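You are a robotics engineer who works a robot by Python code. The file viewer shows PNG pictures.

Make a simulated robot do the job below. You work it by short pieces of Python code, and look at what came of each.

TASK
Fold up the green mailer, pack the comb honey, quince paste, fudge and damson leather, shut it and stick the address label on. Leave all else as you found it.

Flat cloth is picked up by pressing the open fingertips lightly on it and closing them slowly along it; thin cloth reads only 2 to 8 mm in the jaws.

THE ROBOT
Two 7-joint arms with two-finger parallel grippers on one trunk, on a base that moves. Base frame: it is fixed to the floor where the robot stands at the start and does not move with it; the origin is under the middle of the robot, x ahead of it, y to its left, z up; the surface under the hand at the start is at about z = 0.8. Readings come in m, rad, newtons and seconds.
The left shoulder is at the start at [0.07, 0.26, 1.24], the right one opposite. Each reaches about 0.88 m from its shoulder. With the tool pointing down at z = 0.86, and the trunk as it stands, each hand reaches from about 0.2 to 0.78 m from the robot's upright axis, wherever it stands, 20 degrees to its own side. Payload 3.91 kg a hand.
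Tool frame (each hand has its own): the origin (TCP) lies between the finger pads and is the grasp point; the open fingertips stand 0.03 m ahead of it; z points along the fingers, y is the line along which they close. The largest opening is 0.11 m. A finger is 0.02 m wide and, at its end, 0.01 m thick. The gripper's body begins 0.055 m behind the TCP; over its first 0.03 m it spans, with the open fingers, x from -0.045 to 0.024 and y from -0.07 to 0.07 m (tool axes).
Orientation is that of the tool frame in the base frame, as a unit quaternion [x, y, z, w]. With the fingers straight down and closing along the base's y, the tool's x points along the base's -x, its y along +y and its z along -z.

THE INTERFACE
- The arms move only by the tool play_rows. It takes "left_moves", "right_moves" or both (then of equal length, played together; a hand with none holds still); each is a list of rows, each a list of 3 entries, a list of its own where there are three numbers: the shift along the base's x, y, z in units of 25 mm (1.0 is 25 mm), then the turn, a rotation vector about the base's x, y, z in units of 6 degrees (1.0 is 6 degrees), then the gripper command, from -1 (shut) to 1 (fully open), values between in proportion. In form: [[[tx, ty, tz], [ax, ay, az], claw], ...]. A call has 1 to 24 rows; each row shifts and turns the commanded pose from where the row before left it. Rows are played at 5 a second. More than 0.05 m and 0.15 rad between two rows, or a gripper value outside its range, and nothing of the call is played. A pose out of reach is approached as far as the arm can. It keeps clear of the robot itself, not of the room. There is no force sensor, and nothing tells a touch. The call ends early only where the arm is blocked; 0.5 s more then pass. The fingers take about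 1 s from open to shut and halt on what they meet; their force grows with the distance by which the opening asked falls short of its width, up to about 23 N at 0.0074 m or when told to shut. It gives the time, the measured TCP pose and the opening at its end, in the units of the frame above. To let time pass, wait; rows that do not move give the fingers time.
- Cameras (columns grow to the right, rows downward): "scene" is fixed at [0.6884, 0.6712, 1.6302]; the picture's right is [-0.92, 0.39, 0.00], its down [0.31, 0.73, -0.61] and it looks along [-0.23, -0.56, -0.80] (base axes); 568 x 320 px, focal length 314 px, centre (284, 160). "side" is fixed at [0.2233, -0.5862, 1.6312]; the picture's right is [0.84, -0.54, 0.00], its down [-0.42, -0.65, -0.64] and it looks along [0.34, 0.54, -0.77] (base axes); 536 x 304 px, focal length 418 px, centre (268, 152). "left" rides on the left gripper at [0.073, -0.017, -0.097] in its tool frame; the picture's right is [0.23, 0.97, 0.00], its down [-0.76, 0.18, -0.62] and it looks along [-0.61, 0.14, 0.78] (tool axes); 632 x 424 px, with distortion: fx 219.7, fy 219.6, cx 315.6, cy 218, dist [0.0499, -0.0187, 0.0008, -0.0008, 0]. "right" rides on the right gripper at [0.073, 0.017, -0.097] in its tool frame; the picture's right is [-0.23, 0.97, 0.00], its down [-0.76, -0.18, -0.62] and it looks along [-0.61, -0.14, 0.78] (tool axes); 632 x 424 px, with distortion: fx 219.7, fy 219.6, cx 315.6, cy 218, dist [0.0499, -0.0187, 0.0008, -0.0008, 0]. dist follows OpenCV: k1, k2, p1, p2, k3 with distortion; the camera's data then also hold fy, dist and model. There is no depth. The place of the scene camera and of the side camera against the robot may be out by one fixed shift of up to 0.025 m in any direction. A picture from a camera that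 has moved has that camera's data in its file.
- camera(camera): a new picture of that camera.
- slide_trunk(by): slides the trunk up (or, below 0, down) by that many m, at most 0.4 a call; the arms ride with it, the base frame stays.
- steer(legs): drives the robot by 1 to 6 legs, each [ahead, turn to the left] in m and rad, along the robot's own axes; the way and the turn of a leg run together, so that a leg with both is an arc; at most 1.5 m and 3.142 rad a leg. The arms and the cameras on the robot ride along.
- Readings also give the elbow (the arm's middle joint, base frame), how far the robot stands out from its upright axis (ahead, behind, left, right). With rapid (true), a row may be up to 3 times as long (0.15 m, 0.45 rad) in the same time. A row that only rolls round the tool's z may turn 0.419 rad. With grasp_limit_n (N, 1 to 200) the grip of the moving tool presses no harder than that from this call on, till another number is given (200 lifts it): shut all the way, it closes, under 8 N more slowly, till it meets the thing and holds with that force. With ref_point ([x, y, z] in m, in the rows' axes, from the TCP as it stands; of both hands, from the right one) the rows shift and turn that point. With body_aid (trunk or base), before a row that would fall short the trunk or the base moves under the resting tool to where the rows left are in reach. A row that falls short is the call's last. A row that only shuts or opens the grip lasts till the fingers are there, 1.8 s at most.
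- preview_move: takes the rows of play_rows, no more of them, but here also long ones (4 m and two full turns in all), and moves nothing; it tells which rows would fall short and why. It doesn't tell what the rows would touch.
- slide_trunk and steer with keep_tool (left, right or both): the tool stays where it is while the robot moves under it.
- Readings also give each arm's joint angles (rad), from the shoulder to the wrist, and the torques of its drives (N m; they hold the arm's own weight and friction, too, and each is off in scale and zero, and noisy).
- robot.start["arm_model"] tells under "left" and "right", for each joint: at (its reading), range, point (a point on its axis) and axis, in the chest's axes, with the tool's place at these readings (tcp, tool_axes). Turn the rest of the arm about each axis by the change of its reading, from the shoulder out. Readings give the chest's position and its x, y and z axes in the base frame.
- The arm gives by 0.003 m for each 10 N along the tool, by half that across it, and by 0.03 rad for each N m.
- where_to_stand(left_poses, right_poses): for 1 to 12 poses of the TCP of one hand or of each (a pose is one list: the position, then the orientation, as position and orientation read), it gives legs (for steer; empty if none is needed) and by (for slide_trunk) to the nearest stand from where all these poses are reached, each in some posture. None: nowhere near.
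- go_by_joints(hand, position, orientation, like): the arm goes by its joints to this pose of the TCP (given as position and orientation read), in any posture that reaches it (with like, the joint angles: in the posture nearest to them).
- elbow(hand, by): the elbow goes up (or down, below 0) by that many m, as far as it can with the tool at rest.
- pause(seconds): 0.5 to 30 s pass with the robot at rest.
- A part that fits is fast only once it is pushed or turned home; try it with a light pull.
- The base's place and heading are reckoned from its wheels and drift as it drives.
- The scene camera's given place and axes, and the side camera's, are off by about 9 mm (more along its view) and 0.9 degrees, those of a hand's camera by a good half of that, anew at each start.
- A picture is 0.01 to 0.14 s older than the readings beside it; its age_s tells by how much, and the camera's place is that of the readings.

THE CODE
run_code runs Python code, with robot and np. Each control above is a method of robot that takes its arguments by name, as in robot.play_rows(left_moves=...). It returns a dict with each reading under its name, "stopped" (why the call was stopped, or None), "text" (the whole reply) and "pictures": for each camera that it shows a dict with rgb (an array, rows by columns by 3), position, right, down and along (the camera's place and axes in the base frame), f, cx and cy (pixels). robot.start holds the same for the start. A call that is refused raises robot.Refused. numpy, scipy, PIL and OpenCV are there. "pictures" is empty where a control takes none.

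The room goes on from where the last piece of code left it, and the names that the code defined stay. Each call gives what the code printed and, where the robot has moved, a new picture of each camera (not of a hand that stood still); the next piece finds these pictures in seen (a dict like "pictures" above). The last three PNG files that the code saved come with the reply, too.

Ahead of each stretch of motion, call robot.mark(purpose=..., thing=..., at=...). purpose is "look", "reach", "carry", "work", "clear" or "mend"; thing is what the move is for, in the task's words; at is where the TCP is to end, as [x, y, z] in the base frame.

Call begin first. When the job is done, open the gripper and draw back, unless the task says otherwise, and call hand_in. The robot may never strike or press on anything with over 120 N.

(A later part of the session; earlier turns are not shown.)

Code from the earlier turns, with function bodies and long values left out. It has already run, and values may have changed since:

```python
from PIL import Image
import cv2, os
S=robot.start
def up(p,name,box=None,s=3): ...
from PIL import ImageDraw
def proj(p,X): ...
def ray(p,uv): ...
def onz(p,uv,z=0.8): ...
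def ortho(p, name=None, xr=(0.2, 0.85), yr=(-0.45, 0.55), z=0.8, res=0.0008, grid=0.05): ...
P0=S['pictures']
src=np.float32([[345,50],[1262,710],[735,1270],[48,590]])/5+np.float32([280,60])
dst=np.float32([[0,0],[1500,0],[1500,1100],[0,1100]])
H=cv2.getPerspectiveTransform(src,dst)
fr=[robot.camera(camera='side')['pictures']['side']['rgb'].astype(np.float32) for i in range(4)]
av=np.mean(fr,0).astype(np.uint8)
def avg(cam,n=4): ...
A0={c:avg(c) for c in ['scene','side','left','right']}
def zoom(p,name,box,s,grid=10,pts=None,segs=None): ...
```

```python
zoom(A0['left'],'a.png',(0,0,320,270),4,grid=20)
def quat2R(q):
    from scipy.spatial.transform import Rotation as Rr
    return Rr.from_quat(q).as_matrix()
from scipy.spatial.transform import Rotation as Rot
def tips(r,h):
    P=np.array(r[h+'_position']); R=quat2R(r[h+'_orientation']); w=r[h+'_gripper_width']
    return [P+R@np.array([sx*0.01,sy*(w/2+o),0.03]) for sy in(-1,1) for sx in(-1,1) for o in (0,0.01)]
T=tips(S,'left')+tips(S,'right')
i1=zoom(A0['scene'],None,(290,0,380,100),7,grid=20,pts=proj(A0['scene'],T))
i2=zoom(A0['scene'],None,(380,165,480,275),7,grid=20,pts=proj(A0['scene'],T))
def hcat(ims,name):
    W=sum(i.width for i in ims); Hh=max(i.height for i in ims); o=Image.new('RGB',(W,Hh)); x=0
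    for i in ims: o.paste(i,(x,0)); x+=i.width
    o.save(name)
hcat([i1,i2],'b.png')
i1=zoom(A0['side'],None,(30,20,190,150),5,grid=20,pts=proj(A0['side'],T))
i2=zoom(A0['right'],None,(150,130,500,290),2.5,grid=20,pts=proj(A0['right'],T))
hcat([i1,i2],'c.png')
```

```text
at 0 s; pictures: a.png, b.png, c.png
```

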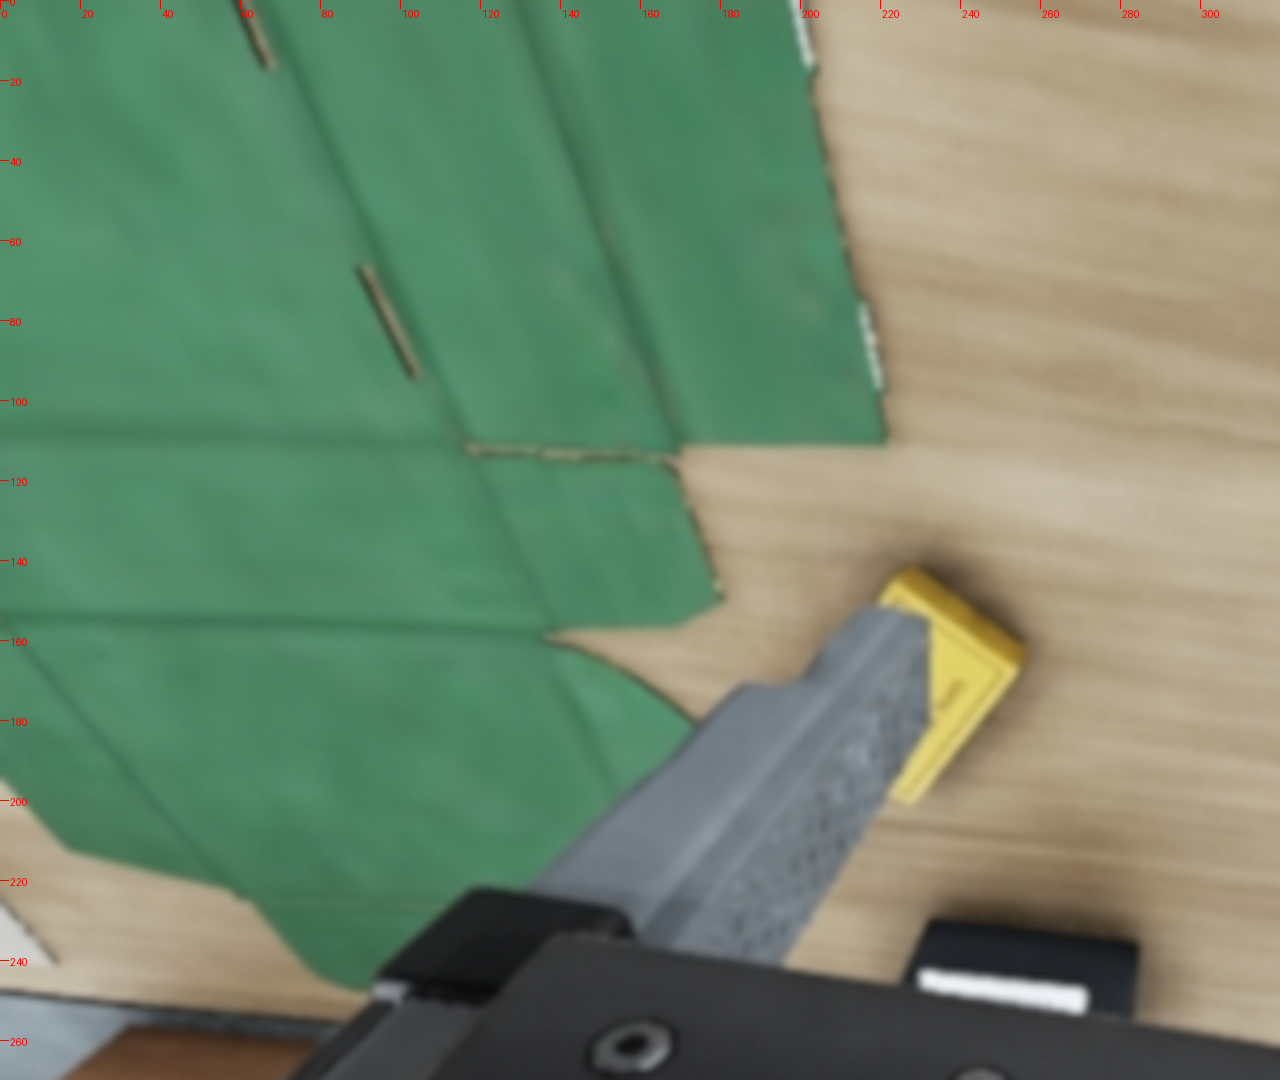

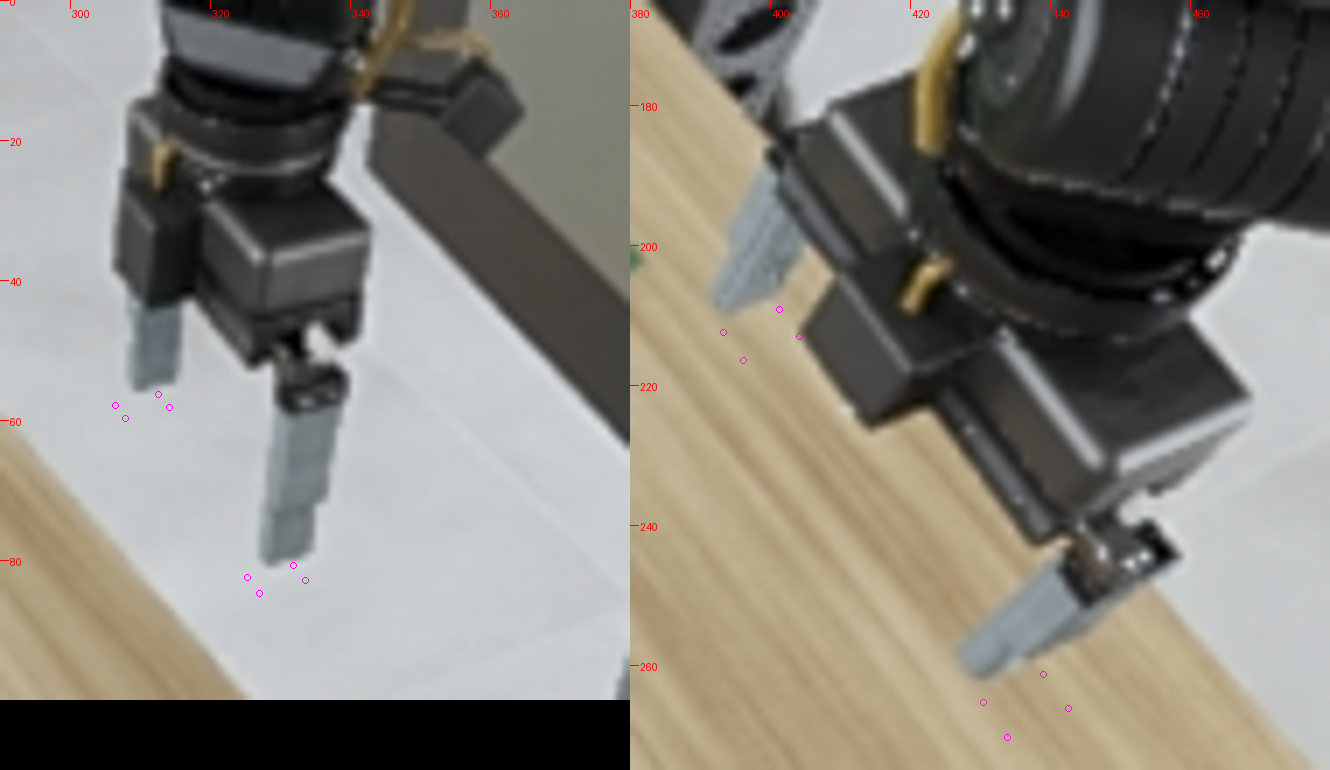

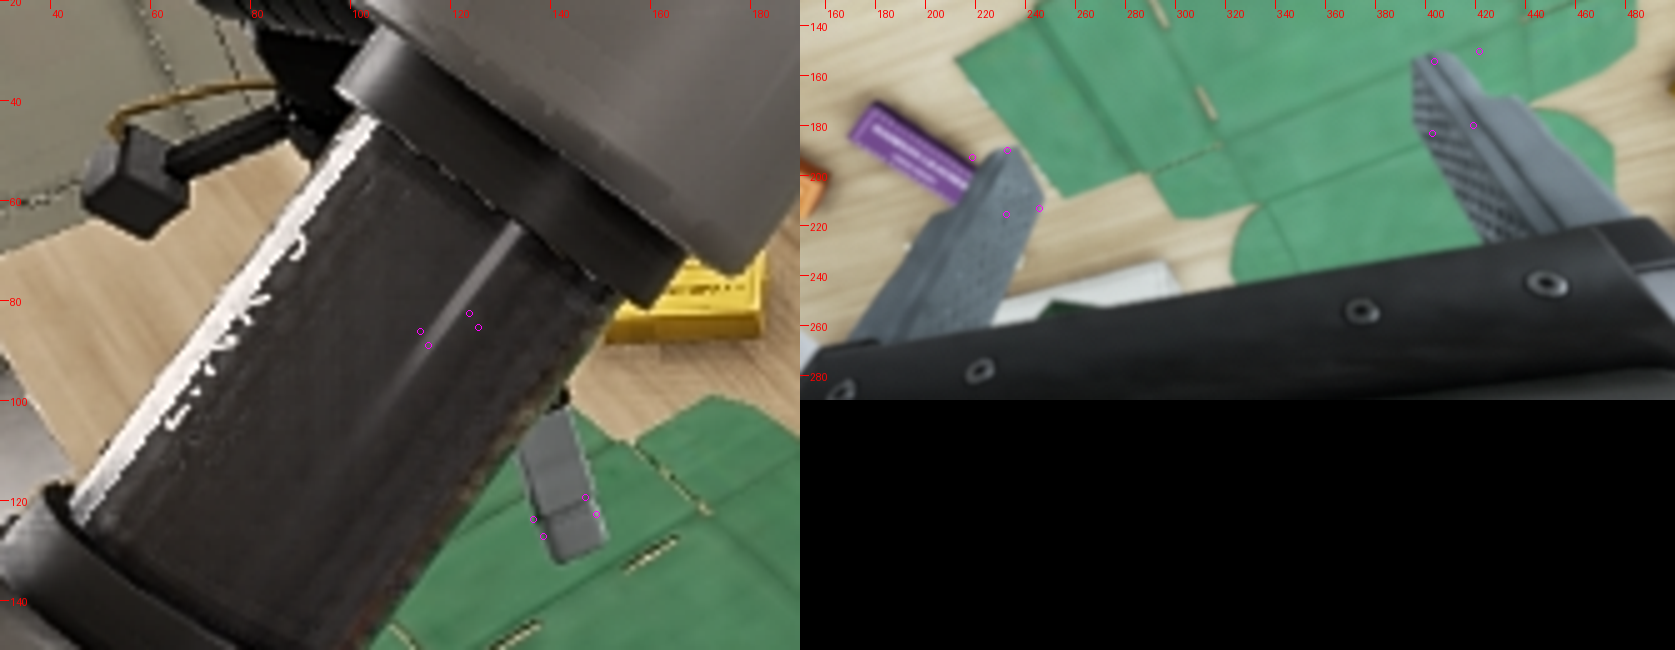

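```python
from scipy.optimize import least_squares
OBS=[]  # (cam, pic, name, uv, sigma)
def add(cam,p,box,s,d,sig=0.6):
    for k,v in d.items(): OBS.append((cam,{a:b for a,b in p.items() if a!='rgb'},k,np.array(box[:2])+np.array(v)/s,sig))
add('scene',A0['scene'],(180,85),7,dict(sRB=(680,349),sRF=(820,282),sLB=(967,682),sLF=(1114,596),cRB=(607,378),cRF=(876,241),cLB=(908,741),cLF=(1187,559),
 iRB=(467,185),iRF=(697,76),iLB=(1152,1001),iLF=(1412,820),eRB=(437,333),eLB=(899,928),eRF=(884,117),eLF=(1386,610),nR=(482,459),nL=(757,806),dR=(189,484),dL=(579,1079),dR2=(297,428),dL2=(700,1003)),0.4)
add('side',A0['side'],(90,65),6,dict(sRB=(758,706),sRF=(588,830),sLB=(421,395),sLF=(255,497),cRB=(840,657),cRF=(513,901),cLB=(490,346),cLF=(174,542),
 iRB=(1098,908),iRF=(796,1165),eRB=(1067,686),eLB=(495,204),eRF=(506,1123),nR=(965,548),nL=(630,269),dR=(1279,475),dL=(755,83),dR2=(1187,548),dL2=(662,135)),0.4)
add('right',A0['right'],(200,0),4,dict(sRB=(451,685),sRF=(370,530),sLB=(933,475),sLF=(906,259),cRB=(471,752),cRF=(318,452),cLB=(953,552),cLF=(902,131),
 iRB=(222,838),iRF=(46,614),iLB=(1373,366),eRB=(402,868),eLB=(1139,596),eRF=(93,399),nR=(540,847),nL=(967,688),dL2=(1103,755)),0.7)
add('left',A0['left'],(0,0),4,dict(sLB=(389,322),cLB=(467,449),iLB=(889,443),eLB=(724,600),nL=(543,637),dR=(68,849)),0.7)
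KNOWN={}
def tipc(r,h,sy,o=0.003,x=0.0):
    return np.array(r[h+'_position'])+quat2R(r[h+'_orientation'])@np.array([x,sy*(r[h+'_gripper_width']/2+o),0.03])
KNOWN.update(rp=tipc(S,'right',1,0.004),rm=tipc(S,'right',-1),lp=tipc(S,'left',1),lm=tipc(S,'left',-1))
add('scene',A0['scene'],(290,0),7,dict(rp=(287,556),rm=(156,384)),1.0)
add('scene',A0['scene'],(380,165),7,dict(lm=(118,293),lp=(372,656)),1.2)
add('side',A0['side'],(30,20),5,dict(rm=(578,550)),1.0)
# inner tip corners in the hand cameras
KNOWN.update(rp1=tipc(S,'right',1,0,0.01),rp2=tipc(S,'right',1,0,-0.01),rm1=tipc(S,'right',-1,0,0.01),rm2=tipc(S,'right',-1,0,-0.01),lm1=tipc(S,'left',-1,0,0.01),lm2=tipc(S,'left',-1,0,-0.01),lp1=tipc(S,'left',1,0,0.01),lp2=tipc(S,'left',1,0,-0.01))
add('right',A0['right'],(200,0),4,dict(rp1=(778,612),rp2=(781,722),rm1=(148,754),rm2=(192,835)),2.0)
add('left',A0['left'],(0,0),4,dict(lm1=(930,618),lm2=(932,722)),2.0)
CAMS=['scene','side','left','right']
CAL={c:np.zeros(6) for c in CAMS}
def corr(p,cam,c=None):
    c=CAL[cam] if c is None else c
    M=np.stack([p['right'],p['down'],p['along']],1); U,_,Vt=np.linalg.svd(M); M=U@Vt
    M2=M@Rot.from_rotvec(c[3:]).as_matrix()
    q=dict(p); q['position']=np.array(p['position'])+M@c[:3]; q['right'],q['down'],q['along']=M2.T
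    return q
def BA(flat=(),verbose=True):
    names=sorted({o[2] for o in OBS if o[2] not in KNOWN})
    x0=np.concatenate([CAL[c] for c in CAMS]+[[0.8]]+[onz(corr(o[1],o[0]),o[3]) for n in names for o in [next(o for o in OBS if o[2]==n)]])
    def f(x):
        r=[]
        pts={n:x[25+3*i:28+3*i] for i,n in enumerate(names)}; pts.update(KNOWN)
        cache={}
        for cam,p,n,uv,sg in OBS:
            i=CAMS.index(cam); key=(cam,tuple(p['position']))
            if key not in cache: cache[key]=corr(p,cam,x[6*i:6*i+6])
            r+=list((proj(cache[key],pts[n])-uv)/sg)
        for i,c in enumerate(CAMS):
            st,sr=(0.014,0.010) if i<2 else (0.003,0.006)
            r+=list(x[6*i:6*i+3]/st)+list(x[6*i+3:6*i+6]/sr)
        for n in names:
            r.append((pts[n][2]-x[24])/(0.0003 if n in flat else 0.05))
        return np.array(r)
    s=least_squares(f,x0,loss='soft_l1',f_scale=2.0,x_scale=0.01); x=s.x
    for i,c in enumerate(CAMS): CAL[c]=x[6*i:6*i+6]
    pts={n:x[25+3*i:28+3*i] for i,n in enumerate(names)}
    cov=np.linalg.inv(s.jac.T@s.jac)
    if verbose:
        print('cost',s.cost,'z',x[24],'+-',cov[24,24]**.5)
        for c in CAMS: print(c,np.round(CAL[c],4))
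        for i,n in enumerate(names): print(n,np.round(pts[n],4),np.round(np.diag(cov)[25+3*i:28+3*i]**.5,4))
        r=f(x)
        for j,o in enumerate(OBS):
            e=r[2*j:2*j+2]*o[4]
            if np.abs(e/o[4]).max()>1.8: print('res',o[0],o[2],e.round(1))
    return pts
FLAT=['sRB','sRF','sLB','sLF','cRB','cRF','cLB','cLF']
PT=BA(FLAT)
```

```text
cost 29.31532139436255 z 0.8025829878413501 +- 0.0018528808323897996
scene [ 0.0021 -0.0016 -0.0149 -0.0189 -0.0071 -0.0057]
side [-0.0048 -0.0111  0.0104  0.003  -0.0032 -0.0046]
left [-0.0011  0.0012 -0.0015 -0.0013 -0.0043 -0.0059]
right [ 0.0017  0.004  -0.0103  0.0046 -0.0026  0.0056]
cLB [0.4306 0.2444 0.8025] [0.0014 0.0014 0.0019]
cLF [0.2682 0.208  0.8026] [0.0013 0.0014 0.0019]
cRB [0.4801 0.0011 0.8026] [0.0017 0.0018 0.0019]
cRF [ 0.318  -0.0325  0.8026] [0.0014 0.0017 0.0019]
dL [0.6181 0.3403 0.8036] [0.002  0.0018 0.0027]
dL2 [0.5611 0.3292 0.8049] [0.0018 0.0016 0.0025]
dR [ 0.6899 -0.0135  0.8024] [0.0023 0.0023 0.0025]
dR2 [ 0.6326 -0.0265  0.8032] [0.0021 0.0023 0.0025]
eLB [0.4714 0.3288 0.803 ] [0.0015 0.0014 0.0022]
eLF [0.1966 0.2676 0.8026] [0.0294 0.0246 0.05  ]
eRB [ 0.5506 -0.06    0.8023] [0.0019 0.002  0.0024]
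eRF [ 0.2773 -0.1164  0.8034] [0.0016 0.0019 0.0024]
iLB [0.3901 0.3983 0.8042] [0.0014 0.0013 0.0024]
iLF [0.2453 0.3657 0.8026] [0.0265 0.0187 0.05  ]
iRB [ 0.5042 -0.1551  0.8028] [0.0019 0.0022 0.0024]
iRF [ 0.3577 -0.1858  0.8021] [0.0017 0.0022 0.0024]
nL [0.505  0.2538 0.8045] [0.0016 0.0015 0.0022]
nR [0.5538 0.0251 0.8017] [0.0018 0.0019 0.0023]
sLB [0.3921 0.2305 0.8026] [0.0013 0.0014 0.0019]
sLF [0.3078 0.2129 0.8026] [0.0013 0.0014 0.0019]
sRB [ 0.4397 -0.002   0.8026] [0.0016 0.0017 0.0019]
sRF [ 0.3556 -0.019   0.8026] [0.0015 0.0016 0.0019]
res scene cLB [-0.6 -0.8]
at 0 s; pictures: none, as the robot has not moved
```

```python
C=np.mean([PT[k] for k in FLAT],0); 
du=(PT['cLB']-PT['cLF']+PT['cRB']-PT['cRF']); dv=PT['cLB']-PT['cRB']+PT['cLF']-PT['cRF']
print(C,np.degrees(np.arctan2(du[1],du[0])),np.degrees(np.arctan2(-dv[0],dv[1])))
BOX=dict(c=np.array([C[0],C[1],0.8]),a=np.radians(11.55))
def Rz(a): return Rot.from_rotvec([0,0,a]).as_matrix()
def B2W(P,B=None):
    B=B or BOX; return np.asarray(P,float)@Rz(B['a']).T+B['c']
def W2B(P,B=None):
    B=B or BOX; return (np.asarray(P,float)-B['c'])@Rz(B['a'])
for k,v in PT.items(): print(k,(W2B(v)*1000).round(1))
def orthoB(p,cam,name=None,ur=(-0.22,0.42),vr=(-0.32,0.32),w=0.0025,res=0.0005,grid=0.02):
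    p=corr(p,cam)
    us=np.arange(ur[1],ur[0],-res); vs=np.arange(vr[1],vr[0],-res)
    U,V=np.meshgrid(us,vs,indexing='ij')
    uv=proj(p,B2W(np.stack([U,V,np.full_like(U,w)],-1))).astype(np.float32)
    im=Image.fromarray(cv2.remap(p['rgb'],uv[...,0]-0.5,uv[...,1]-0.5,cv2.INTER_CUBIC)); d=ImageDraw.Draw(im,'RGBA')
    for x in np.arange(np.ceil(ur[0]/grid)*grid,ur[1],grid):
        r=(ur[1]-x)/res; d.line([(0,r),(im.width,r)],fill=(255,255,255,45)); d.text((2,r),f'{x*1000:.0f}',fill=(255,0,0,255))
    for y in np.arange(np.ceil(vr[0]/grid)*grid,vr[1],grid):
        c=(vr[1]-y)/res; d.line([(c,0),(c,im.height)],fill=(255,255,255,45)); d.text((c+2,2),f'{y*1000:.0f}',fill=(255,0,0,255))
    if name: im.save(name)
    return im
orthoB(A0['side'],'side','a.png'); orthoB(A0['scene'],'scene','b.png'); orthoB(A0['left'],'left','c.png',ur=(-0.08,0.2),vr=(0.05,0.32),res=0.00025,grid=0.01)
```

```text
[0.37400421 0.10544799 0.80258271] 12.177610886852616 11.593983205131074
cLB [ 83.3 124.8   2.5]
cLF [-83.1 121.6   2.6]
cRB [  83.  -123.4    2.6]
cRF [ -82.5 -123.9    2.6]
dL [286.2 181.2   3.6]
dL2 [228.1 181.7   4.9]
dR [ 285.7 -179.8    2.4]
dR2 [ 227.  -181.     3.2]
eLB [140.1 199.3   3. ]
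eLF [-141.4  194.4    2.6]
eRB [ 139.8 -197.4    2.3]
eRF [-139.2 -198.     3.4]
iLB [ 74.4 283.7   4.2]
iLF [-74.  280.7   2.6]
iRB [  75.4 -281.4    2.8]
iRF [ -74.3 -282.1    2.1]
nL [158.  119.2   4.5]
nR [ 160.1 -114.7    1.7]
sLB [ 42.8 118.9   2.6]
sLF [-43.4 118.5   2.6]
sRB [  42.8 -118.4    2.6]
sRF [ -42.9 -118.2    2.6]
at 0 s; pictures: a.png, b.png, c.png
```

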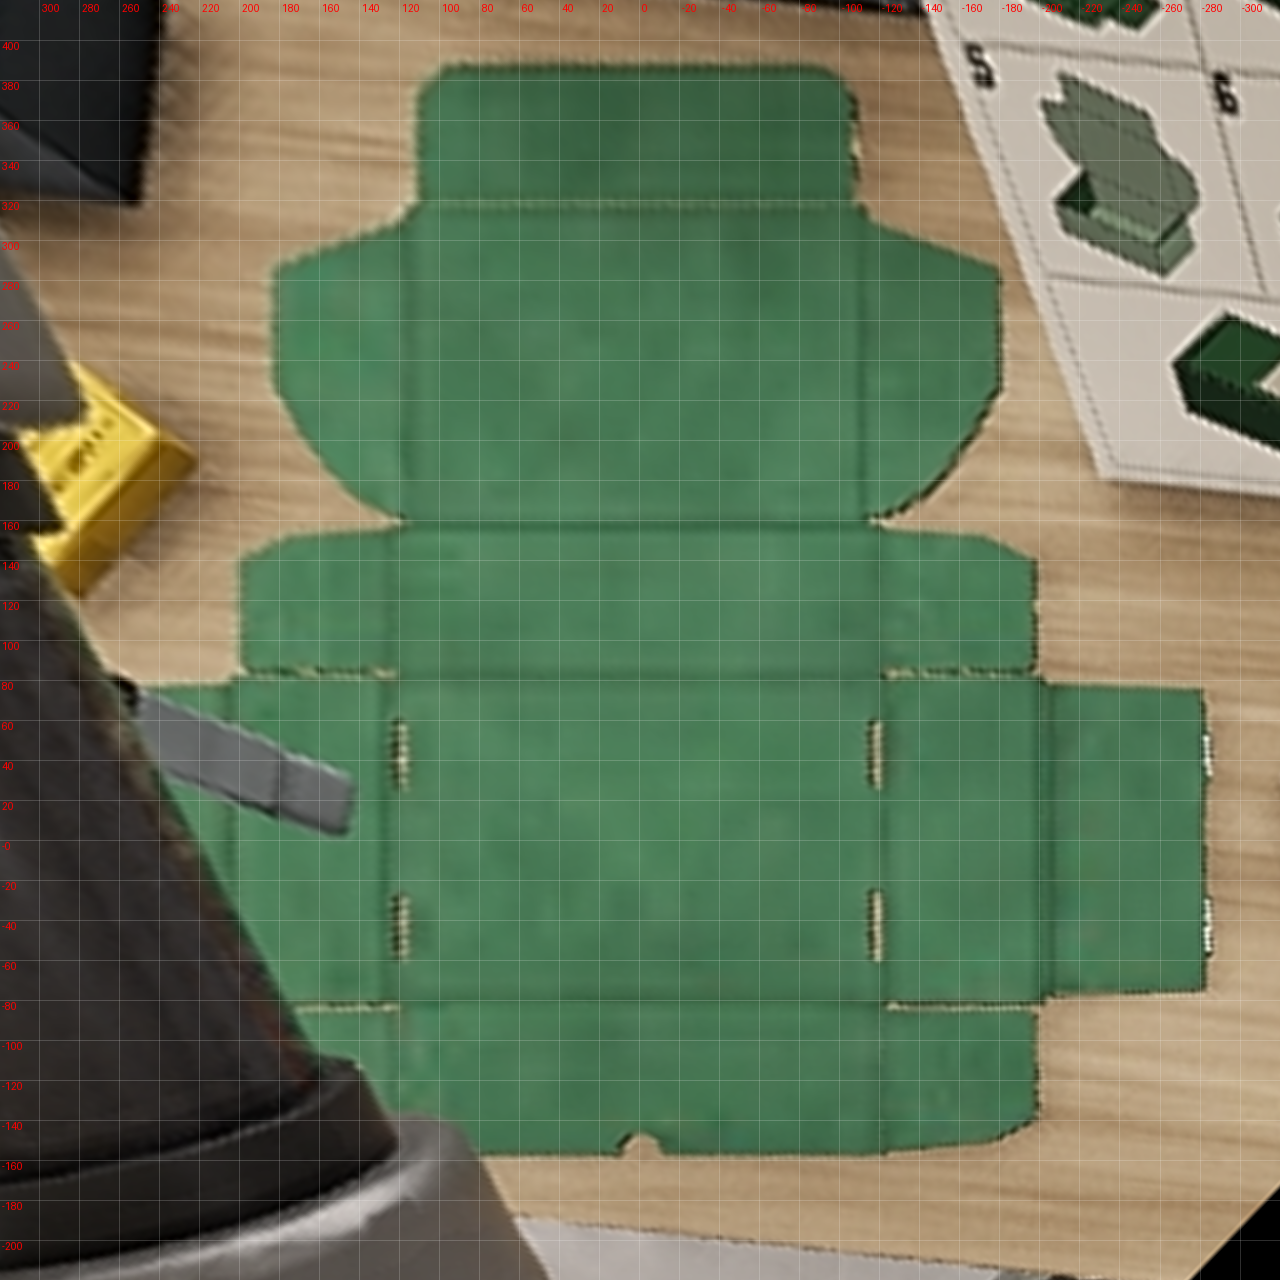

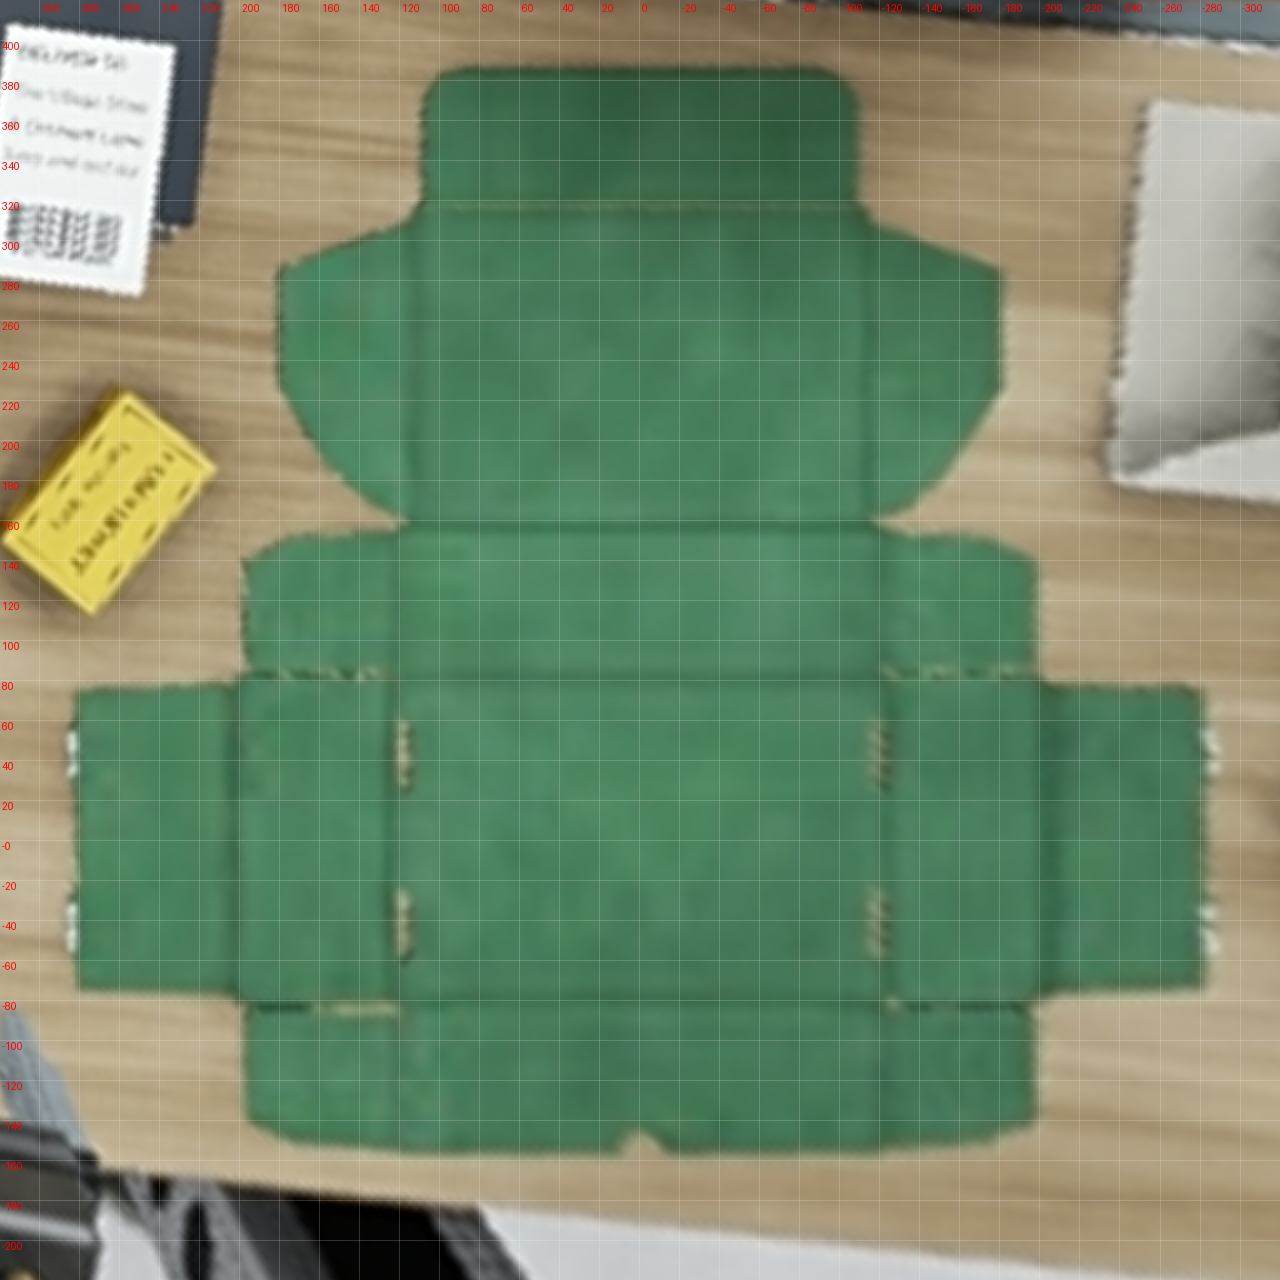

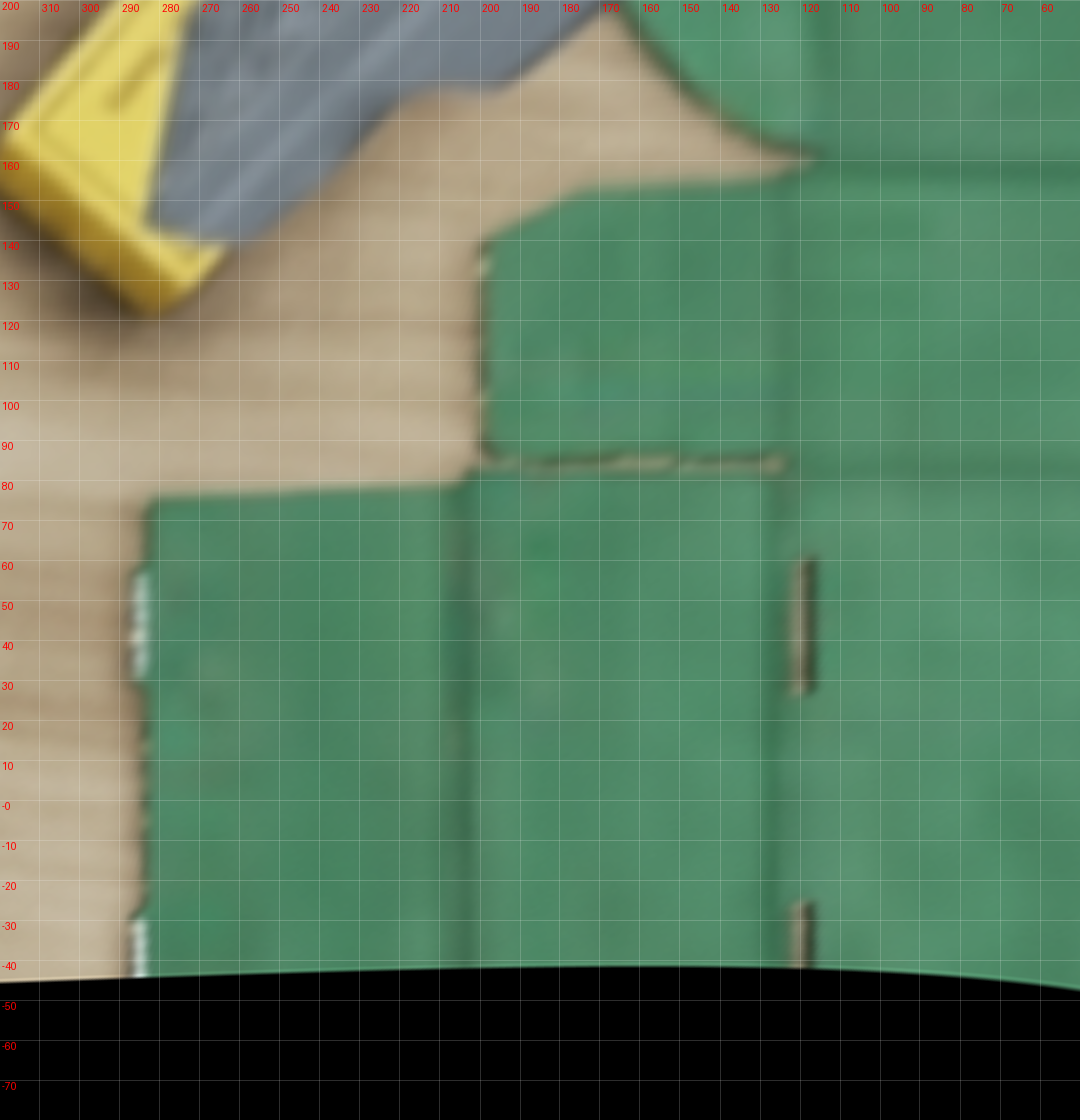

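```python
from scipy.spatial.transform import Slerp
LAST=dict(S)
CMD={h:dict(p=np.array(S[h+'_position']),R=Rot.from_quat(S[h+'_orientation']),g=0.11) for h in('left','right')}
def RB(z,y,B=None):
    B=B or BOX
    z=np.array(z,float); z/=np.linalg.norm(z); y=np.array(y,float); y-=z*(y@z); y/=np.linalg.norm(y)
    return Rot.from_matrix(Rz(B['a'])@np.stack([np.cross(y,z),y,z],1))
def RBv(axis,deg,B=None):
    B=B or BOX; a=np.array(axis,float); return Rot.from_rotvec(Rz(B['a'])@a/np.linalg.norm(a)*np.radians(deg))
def mm(*a,B=None): return B2W(np.array(a,float)/1000,B)
def claw(g): return float(np.clip(g/0.11*2-1,-1,1))
def path(h,wps,v=0.04,w=0.13,n=None,ease=True,smooth=0.0,start=None):
    """wps: list of (p,R,g); returns list of poses, one per row"""
    c=start or CMD[h]
    c=(c['p'],c['R'],c['g']) if isinstance(c,dict) else c
    K=[c]
    for p,R,g in wps: K.append((K[-1][0] if p is None else np.array(p,float),K[-1][1] if R is None else R,K[-1][2] if g is None else g))
    d=[max(np.linalg.norm(b[0]-a[0])/v,(b[1]*a[1].inv()).magnitude()/w,1e-3) for a,b in zip(K,K[1:])]
    T=np.r_[0,np.cumsum(d)]
    N=n or max(1,int(np.ceil(T[-1]+(1.0 if ease and T[-1]>1.5 else 0))))
    s=np.arange(1,N+1)/N
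    if ease and N>=3:
        vv=np.ones(N); vv[0]=vv[-1]=0.5; s=np.cumsum(vv)/vv.sum()
    t=np.clip(s*T[-1],0,T[-1])
    sl=Slerp(T,Rot.concatenate([k[1] for k in K]))
    P=np.array([k[0] for k in K]); G=np.array([k[2] for k in K])
    def pos(x): return np.array([np.interp(x,T,P[:,i]) for i in range(3)])
    out=[]
    for x in t:
        sm=min(smooth,x,T[-1]-x)
        out.append((np.mean([pos(x+e*sm) for e in np.linspace(-1,1,9)],0),sl(x),float(np.interp(x,T,G))))
    return out
def rows(h,poses,c=None):
    c=c or CMD[h]; p,R=c['p'],c['R']; out=[]
    for q,Q,g in poses:
        out.append([list(map(float,(q-p)/0.025)),list(map(float,(Q*R.inv()).as_rotvec()/np.radians(6))),claw(g)]); p,R=q,Q
    return out
def pad(L,R):
    if L and R:
        n=max(len(L),len(R)); L=L+[L[-1]]*(n-len(L)); R=R+[R[-1]]*(n-len(R))
    return L,R
def state(r=None,hands=('left','right')):
    r=r or LAST
    for h in hands:
        p=np.array(r[h+'_position']); R=Rot.from_quat(r[h+'_orientation'])
        print(h,'B',(W2B(p)*1000).round(1),'errB',((p-CMD[h]['p'])@Rz(BOX['a'])*1000).round(1),'rot',np.degrees((R*CMD[h]['R'].inv()).as_rotvec()@Rz(BOX['a'])).round(2),'w',round(r[h+'_gripper_width']*1000,1),'q',np.round(r[h+'_joint angles'],2),'elb',np.round(r[h+'_elbow'],2))
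def play(L=None,R=None,quiet=False,**kw):
    global LAST
    L,R=pad(L,R); n=len(L or R)
    nch=int(np.ceil(n/24)); sz=int(np.ceil(n/nch))
    for i in range(0,n,sz):
        a={}
        if L: a['left_moves']=rows('left',L[i:i+sz])
        if R: a['right_moves']=rows('right',R[i:i+sz])
        r=robot.play_rows(**a,**kw); LAST=r
        for h,X in(('left',L),('right',R)):
            if X: q=X[i:i+sz][-1]; CMD[h]=dict(p=q[0],R=q[1],g=q[2])
        if r['stopped']:
            print('STOPPED',r['stopped']); print(r['text']); state(r); raise RuntimeError('stopped')
    if not quiet: print('t',r['time']); state(r)
    return r
def prev(L=None,R=None):
    L,R=pad(L,R); a={}
    def thin(X):
        if len(X)<=24: return X
        idx=np.unique(np.round(np.linspace(0,len(X)-1,24)).astype(int)); return [X[i] for i in idx]
    if L: a['left_moves']=rows('left',thin(L))
    if R: a['right_moves']=rows('right',thin(R))
    r=robot.preview_move(**a); print(r['text']); return r
DOWN=RB((0,0,-1),(0,1,0)); LU=RB((0,0,-1),(1,0,0))
L=path('left',[(mm(-100,200,130),None if 0 else RBv((0,0,1),20)*LU,None),(mm(-110,75,60),LU,None)],smooth=1.5)
R=path('right',[(mm(0,-58,55),DOWN,None)],n=len(L))
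print(len(L)); r=prev(L,R); print(r.keys())
for tgt in [mm(337,60,30),mm(337,0,30)]:
    prev(path('left',[(mm(-110,75,160),LU,None),(tgt,LU,None)]))
```

```text
13
left hand would fall short: row 5, 6, 7, 8, 9, 10, 11, 12, 13 (row 5: joint 2, 4 at its end (1 is at the shoulder); short by 0.029 m and 0.087 rad; the last pose is in reach with the trunk moved by 0.05 m; with body_aid the robot looks for a place from which the rows are in reach)
dict_keys(['stopped', 'text', 'left hand would fall short', 'pictures'])
left hand would fall short: row 5, 6, 7, 8, 9, 10, 11, 19, 20, 21, 22, 23, 24 (row 5: joint 2, 4 at its end (1 is at the shoulder); short by 0.023 m and 0.07 rad; another posture of the arm reaches the last pose; with body_aid the robot looks for a place from which the rows are in reach)
left hand would fall short: row 5, 6, 7, 8, 9, 10, 11, 19, 20, 21, 22, 23, 24 (row 5: joint 2, 4 at its end (1 is at the shoulder); short by 0.021 m and 0.07 rad; another posture of the arm reaches the last pose; with body_aid the robot looks for a place from which the rows are in reach)
at 0 s; pictures: scene, side
```

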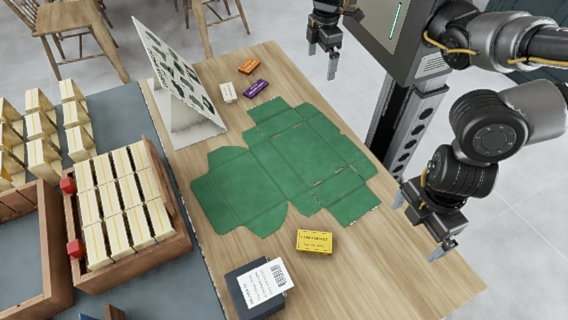

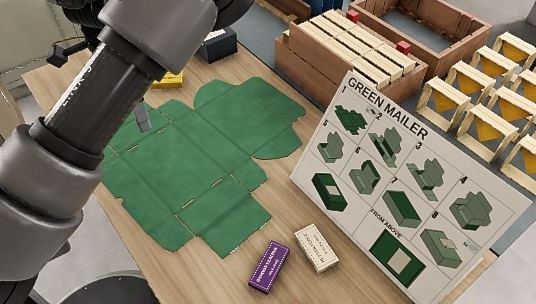

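```python
AM=S['arm_model']
def FK(h,q,chest=None,full=False):
    m=AM[h]; chest=np.array(LAST['chest position']) if chest is None else chest
    R=np.eye(3); t=np.zeros(3); pts=[]; ax=[]
    for a,p,q0,qi in zip(m['axis'],m['point'],m['at'],q):
        a=np.array(a); p=np.array(p); pts.append(R@p+t+chest); ax.append(R@a)
        Ri=Rot.from_rotvec(a/np.linalg.norm(a)*(qi-q0)).as_matrix(); t=t+R@(p-Ri@p); R=R@Ri
    P=R@np.array(m['tcp'])+t+chest; Q=R@np.array(m['tool_axes']).T
    return (P,Q,np.array(pts),np.array(ax)) if full else (P,Q)
def IK(h,p,R,q0,chest=None,it=60):
    rg=np.array(AM[h]['range']); q=np.array(q0,float); Rm=R.as_matrix(); mid=rg.mean(1); half=(rg[:,1]-rg[:,0])/2
    for i in range(it):
        P,Q,pts,ax=FK(h,q,chest,True)
        e=np.r_[p-P,0.2*Rot.from_matrix(Rm@Q.T).as_rotvec()]
        J=np.vstack([np.cross(ax,P-pts).T,0.2*ax.T])
        Ji=J.T@np.linalg.inv(J@J.T+1e-4*np.eye(6))
        g=-((q-mid)/half)**7*0.1
        dq=Ji@e+(np.eye(7)-Ji@J)@g
        q=np.clip(q+dq*min(1,0.3/np.abs(dq).max()),rg[:,0]+0.02,rg[:,1]-0.02)
        if i>8 and np.linalg.norm(e)<2e-4 and np.abs(dq).max()<3e-3: break
    return q,np.linalg.norm(e),min((q-rg[:,0]).min(),(rg[:,1]-q).min()),pts[3]
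np.set_printoptions(suppress=True,linewidth=200)
ch=np.array(S['chest position'])
tests=[('left','fhook',mm(-110,75,30),LU),('left','fover',mm(-40,75,80),LU),('left','tuck',mm(337,60,30),LU),('left','tuck2',mm(337,80,30),RBv((0,1,0),-15)*LU),('left','lidup',mm(60,80,250),RBv((0,1,0),-60)*LU),('left','side',mm(0,232,30),DOWN),('left','roll',mm(0,120,170),DOWN),('left','ear',mm(-90,170,60),DOWN),('left','dust',mm(120,150,210),DOWN),('left','hold',mm(0,58,30),DOWN),
('right','hold',mm(0,-58,30),DOWN),('right','side',mm(0,-232,30),DOWN),('right','roll',mm(0,-120,170),DOWN),('right','dust',mm(120,-150,210),DOWN),('right','pack',mm(0,60,50),DOWN),('right','quince',np.array([.42,-.38,.83]),DOWN)]
for dz in(-0.05,0,0.05,0.1,0.15):
    print('dz',dz)
    for h,n,p,R_ in tests:
        q,e,m,el=IK(h,p,R_,S[h+'_joint angles'],ch+[0,0,dz],150); print('  ',h,n,round(e,4),round(m,2),q.round(2),el.round(2))
```

```text
dz -0.05
   left fhook 0.274 0.02 [-1.13  2.55  0.78  2.49 -1.   -0.61  2.54] [0.37 0.45 1.31]
   left fover 0.1282 0.02 [-1.13  2.55  0.91  2.49 -0.97 -0.29  2.27] [0.37 0.45 1.31]
   left tuck 0.2647 0.02 [-1.13  2.55  0.64  1.18 -0.69  0.47  1.31] [0.37 0.46 1.31]
   left tuck2 0.2238 0.02 [-1.13  2.55  0.69  1.38 -0.68  0.07  1.34] [0.37 0.46 1.31]
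   left lidup 0.1628 0.02 [-1.13  2.55  0.67  2.49  0.74 -1.99  0.21] [0.37 0.46 1.31]
   left side 0.0338 0.02 [-1.13  2.53  0.31  2.39 -0.56 -0.39  2.98] [0.37 0.47 1.3 ]
   left roll 0.1029 0.02 [-0.89  2.55  0.76  2.49 -0.83 -0.02  2.98] [0.34 0.45 1.38]
   left ear 0.1506 0.02 [-1.13  2.55  0.37  2.49 -0.69 -0.65  2.98] [0.37 0.46 1.3 ]
   left dust 0.0322 0.02 [-0.97  2.49  0.97  2.1  -1.15  0.3   2.98] [0.34 0.47 1.36]
   left hold 0.1713 0.02 [-1.13  2.55  0.81  2.37 -0.94 -0.33  2.98] [0.37 0.45 1.31]
   right hold 0.0001 0.06 [ 1.69 -0.23 -2.09  1.76 -1.02  0.01 -2.94] [ 0.43 -0.15  1.22]
   right side 0.0306 0.02 [ 1.83  0.11 -2.37  2.03 -0.77 -0.08 -2.98] [ 0.44 -0.28  1.27]
   right roll 0.0001 0.11 [ 2.02 -0.02 -1.96  2.02 -1.02  0.24 -2.89] [ 0.42 -0.22  1.34]
   right dust 0.0124 0.02 [ 2.29 -0.2  -2.51  1.64 -0.43  0.63 -2.98] [ 0.36 -0.17  1.41]
   right pack 0.0643 0.02 [ 1.68 -0.38 -1.99  1.45 -1.12  0.15 -2.95] [ 0.41 -0.09  1.22]
   right quince 0.1705 0.02 [ 1.94  0.79 -2.55  2.05 -0.77 -0.06 -2.98] [ 0.34 -0.52  1.27]
dz 0
   left fhook 0.3142 0.02 [-1.13  2.55  0.67  2.49 -0.94 -0.79  2.51] [0.37 0.46 1.36]
   left fover 0.1613 0.02 [-1.13  2.55  0.79  2.49 -0.88 -0.44  2.21] [0.37 0.45 1.36]
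   left tuck 0.3026 0.02 [-1.13  2.55  0.59  1.19 -0.6   0.41  1.35] [0.37 0.46 1.36]
   left tuck2 0.2687 0.02 [-1.13  2.55  0.63  1.38 -0.58  0.02  1.37] [0.37 0.46 1.36]
   left lidup 0.1884 0.02 [-1.13  2.55  0.6   2.49  0.57 -1.99  0.45] [0.37 0.46 1.36]
   left side 0.0955 0.02 [-1.13  2.55  0.3   2.31 -0.49 -0.46  2.98] [0.37 0.46 1.35]
   left roll 0.0949 0.02 [-1.05  2.55  0.72  2.49 -0.82 -0.18  2.98] [0.36 0.46 1.38]
   left ear 0.1692 0.02 [-1.13  2.55  0.26  2.49 -0.53 -0.8   2.98] [0.37 0.47 1.35]
   left dust 0.0324 0.02 [-1.07  2.5   0.91  2.1  -1.08  0.18  2.98] [0.36 0.46 1.38]
   left hold 0.2194 0.02 [-1.13  2.55  0.77  2.32 -0.94 -0.42  2.98] [0.37 0.45 1.36]
   right hold 0.0008 0.02 [ 1.61 -0.27 -2.19  1.68 -0.94 -0.03 -2.98] [ 0.43 -0.14  1.24]
   right side 0.0348 0.02 [ 1.76  0.03 -2.51  1.95 -0.63 -0.12 -2.98] [ 0.45 -0.26  1.29]
   right roll 0.0001 0.09 [ 1.9  -0.04 -2.01  2.   -1.03  0.13 -2.91] [ 0.43 -0.22  1.35]
   right dust 0.0146 0.02 [ 2.18 -0.21 -2.53  1.64 -0.45  0.54 -2.98] [ 0.38 -0.16  1.43]
   right pack 0.0776 0.02 [ 1.55 -0.38 -2.06  1.37 -1.09  0.08 -2.98] [ 0.41 -0.09  1.22]
   right quince 0.1853 0.02 [ 1.84  0.72 -2.55  1.95 -0.63 -0.05 -2.98] [ 0.36 -0.5   1.29]
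dz 0.05
   left fhook 0.3542 0.02 [-1.13  2.55  0.56  2.49 -0.84 -0.96  2.44] [0.37 0.46 1.4 ]
   left fover 0.2107 0.02 [-1.13  2.55  0.7   2.44 -0.8  -0.56  2.14] [0.37 0.46 1.41]
   left tuck 0.3458 0.02 [-1.13  2.55  0.56  1.2  -0.51  0.36  1.38] [0.37 0.46 1.4 ]
   left tuck2 0.318 0.02 [-1.13  2.55  0.58  1.37 -0.5  -0.04  1.39] [0.37 0.46 1.41]
   left lidup 0.2191 0.02 [-1.13  2.55  0.54  2.49  0.42 -1.99  0.68] [0.37 0.46 1.4 ]
   left side 0.1633 0.02 [-1.13  2.55  0.28  2.24 -0.4  -0.52  2.98] [0.37 0.47 1.4 ]
   left roll 0.0951 0.02 [-1.13  2.55  0.69  2.44 -0.82 -0.3   2.98] [0.37 0.46 1.41]
   left ear 0.2013 0.02 [-1.13  2.55  0.17  2.49 -0.34 -0.92  2.98] [0.37 0.47 1.4 ]
   left dust 0.0328 0.02 [-1.13  2.54  0.83  2.07 -0.98  0.08  2.98] [0.37 0.46 1.41]
   left hold 0.2736 0.02 [-1.13  2.55  0.74  2.29 -0.95 -0.5   2.98] [0.37 0.45 1.41]
   right hold 0.0074 0.02 [ 1.53 -0.32 -2.32  1.58 -0.83 -0.05 -2.98] [ 0.42 -0.12  1.26]
   right side 0.0466 0.02 [ 1.65 -0.   -2.55  1.84 -0.57 -0.15 -2.98] [ 0.45 -0.24  1.3 ]
   right roll 0.0001 0.05 [ 1.79 -0.06 -2.06  1.94 -1.02  0.03 -2.95] [ 0.44 -0.21  1.36]
   right dust 0.0173 0.02 [ 2.07 -0.23 -2.55  1.61 -0.46  0.45 -2.98] [ 0.4  -0.16  1.44]
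   right pack 0.0992 0.02 [ 1.45 -0.38 -2.18  1.28 -1.02  0.05 -2.98] [ 0.41 -0.1   1.23]
   right quince 0.2081 0.02 [ 1.75  0.64 -2.55  1.85 -0.49 -0.01 -2.98] [ 0.38 -0.47  1.32]
dz 0.1
   left fhook 0.3855 0.02 [-1.13  2.55  0.44  2.49 -0.6  -1.1   2.25] [0.37 0.46 1.45]
   left fover 0.2637 0.02 [-1.13  2.55  0.63  2.39 -0.71 -0.66  2.06] [0.37 0.46 1.46]
   left tuck 0.3928 0.02 [-1.13  2.55  0.52  1.2  -0.43  0.3   1.41] [0.37 0.46 1.45]
   left tuck2 0.3705 0.02 [-1.13  2.55  0.54  1.37 -0.42 -0.09  1.41] [0.37 0.46 1.45]
   left lidup 0.254 0.02 [-1.13  2.55  0.51  2.49  0.27 -1.99  0.89] [0.37 0.46 1.45]
   left side 0.2306 0.02 [-1.13  2.55  0.25  2.19 -0.31 -0.56  2.97] [0.37 0.47 1.45]
   left roll 0.1314 0.02 [-1.13  2.55  0.66  2.38 -0.82 -0.39  2.98] [0.37 0.46 1.46]
   left ear 0.2484 0.02 [-1.13  2.55  0.14  2.49 -0.18 -0.99  2.98] [0.37 0.47 1.45]
   left dust 0.0606 0.02 [-1.13  2.55  0.74  2.03 -0.87 -0.01  2.98] [0.37 0.45 1.46]
   left hold 0.3311 0.02 [-1.13  2.55  0.72  2.25 -0.97 -0.56  2.98] [0.37 0.46 1.46]
   right hold 0.0138 0.02 [ 1.44 -0.37 -2.45  1.45 -0.73 -0.04 -2.98] [ 0.41 -0.11  1.27]
   right side 0.0723 0.02 [ 1.54 -0.03 -2.55  1.71 -0.51 -0.14 -2.98] [ 0.45 -0.23  1.3 ]
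   right roll 0.0012 0.02 [ 1.71 -0.11 -2.18  1.88 -0.93 -0.04 -2.98] [ 0.44 -0.19  1.38]
   right dust 0.0249 0.02 [ 1.95 -0.24 -2.55  1.55 -0.48  0.38 -2.98] [ 0.42 -0.15  1.45]
   right pack 0.1256 0.02 [ 1.35 -0.38 -2.3   1.17 -0.94  0.05 -2.98] [ 0.4  -0.1   1.25]
   right quince 0.2365 0.02 [ 1.66  0.56 -2.55  1.74 -0.37  0.04 -2.98] [ 0.4  -0.45  1.34]
dz 0.15
   left fhook 0.4214 0.02 [-1.13  2.55  0.32  2.49 -0.25 -1.2   1.92] [0.37 0.46 1.5 ]
   left fover 0.3193 0.02 [-1.13  2.55  0.57  2.34 -0.62 -0.75  1.98] [0.37 0.46 1.5 ]
   left tuck 0.4425 0.02 [-1.13  2.55  0.49  1.21 -0.36  0.24  1.43] [0.37 0.46 1.5 ]
   left tuck2 0.4252 0.02 [-1.13  2.55  0.5   1.37 -0.34 -0.16  1.42] [0.37 0.46 1.5 ]
   left lidup 0.2923 0.02 [-1.13  2.55  0.48  2.49  0.14 -1.99  1.08] [0.37 0.46 1.5 ]
   left side 0.2979 0.02 [-1.13  2.55  0.24  2.14 -0.23 -0.61  2.92] [0.37 0.47 1.5 ]
   left roll 0.185 0.02 [-1.13  2.55  0.63  2.33 -0.81 -0.48  2.98] [0.37 0.46 1.51]
   left ear 0.3133 0.02 [-1.13  2.55  0.17  2.44 -0.23 -1.05  2.98] [0.37 0.47 1.5 ]
   left dust 0.1092 0.02 [-1.13  2.55  0.66  1.98 -0.77 -0.08  2.98] [0.37 0.46 1.51]
   left hold 0.3906 0.02 [-1.13  2.55  0.71  2.22 -1.   -0.62  2.98] [0.37 0.46 1.51]
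   right hold 0.0291 0.02 [ 1.32 -0.38 -2.55  1.3  -0.66 -0.01 -2.98] [ 0.4  -0.1   1.28]
   right side 0.1037 0.02 [ 1.44 -0.06 -2.55  1.57 -0.46 -0.11 -2.98] [ 0.44 -0.22  1.32]
   right roll 0.0077 0.02 [ 1.64 -0.16 -2.31  1.79 -0.82 -0.08 -2.98] [ 0.44 -0.18  1.4 ]
   right dust 0.0396 0.02 [ 1.83 -0.25 -2.55  1.48 -0.49  0.34 -2.98] [ 0.43 -0.15  1.46]
   right pack 0.1568 0.02 [ 1.24 -0.38 -2.44  1.05 -0.86  0.07 -2.98] [ 0.39 -0.1   1.26]
   right quince 0.2666 0.02 [ 1.56  0.48 -2.55  1.61 -0.26  0.1  -2.98] [ 0.41 -0.42  1.36]
at 0 s; pictures: none, as the robot has not moved
```

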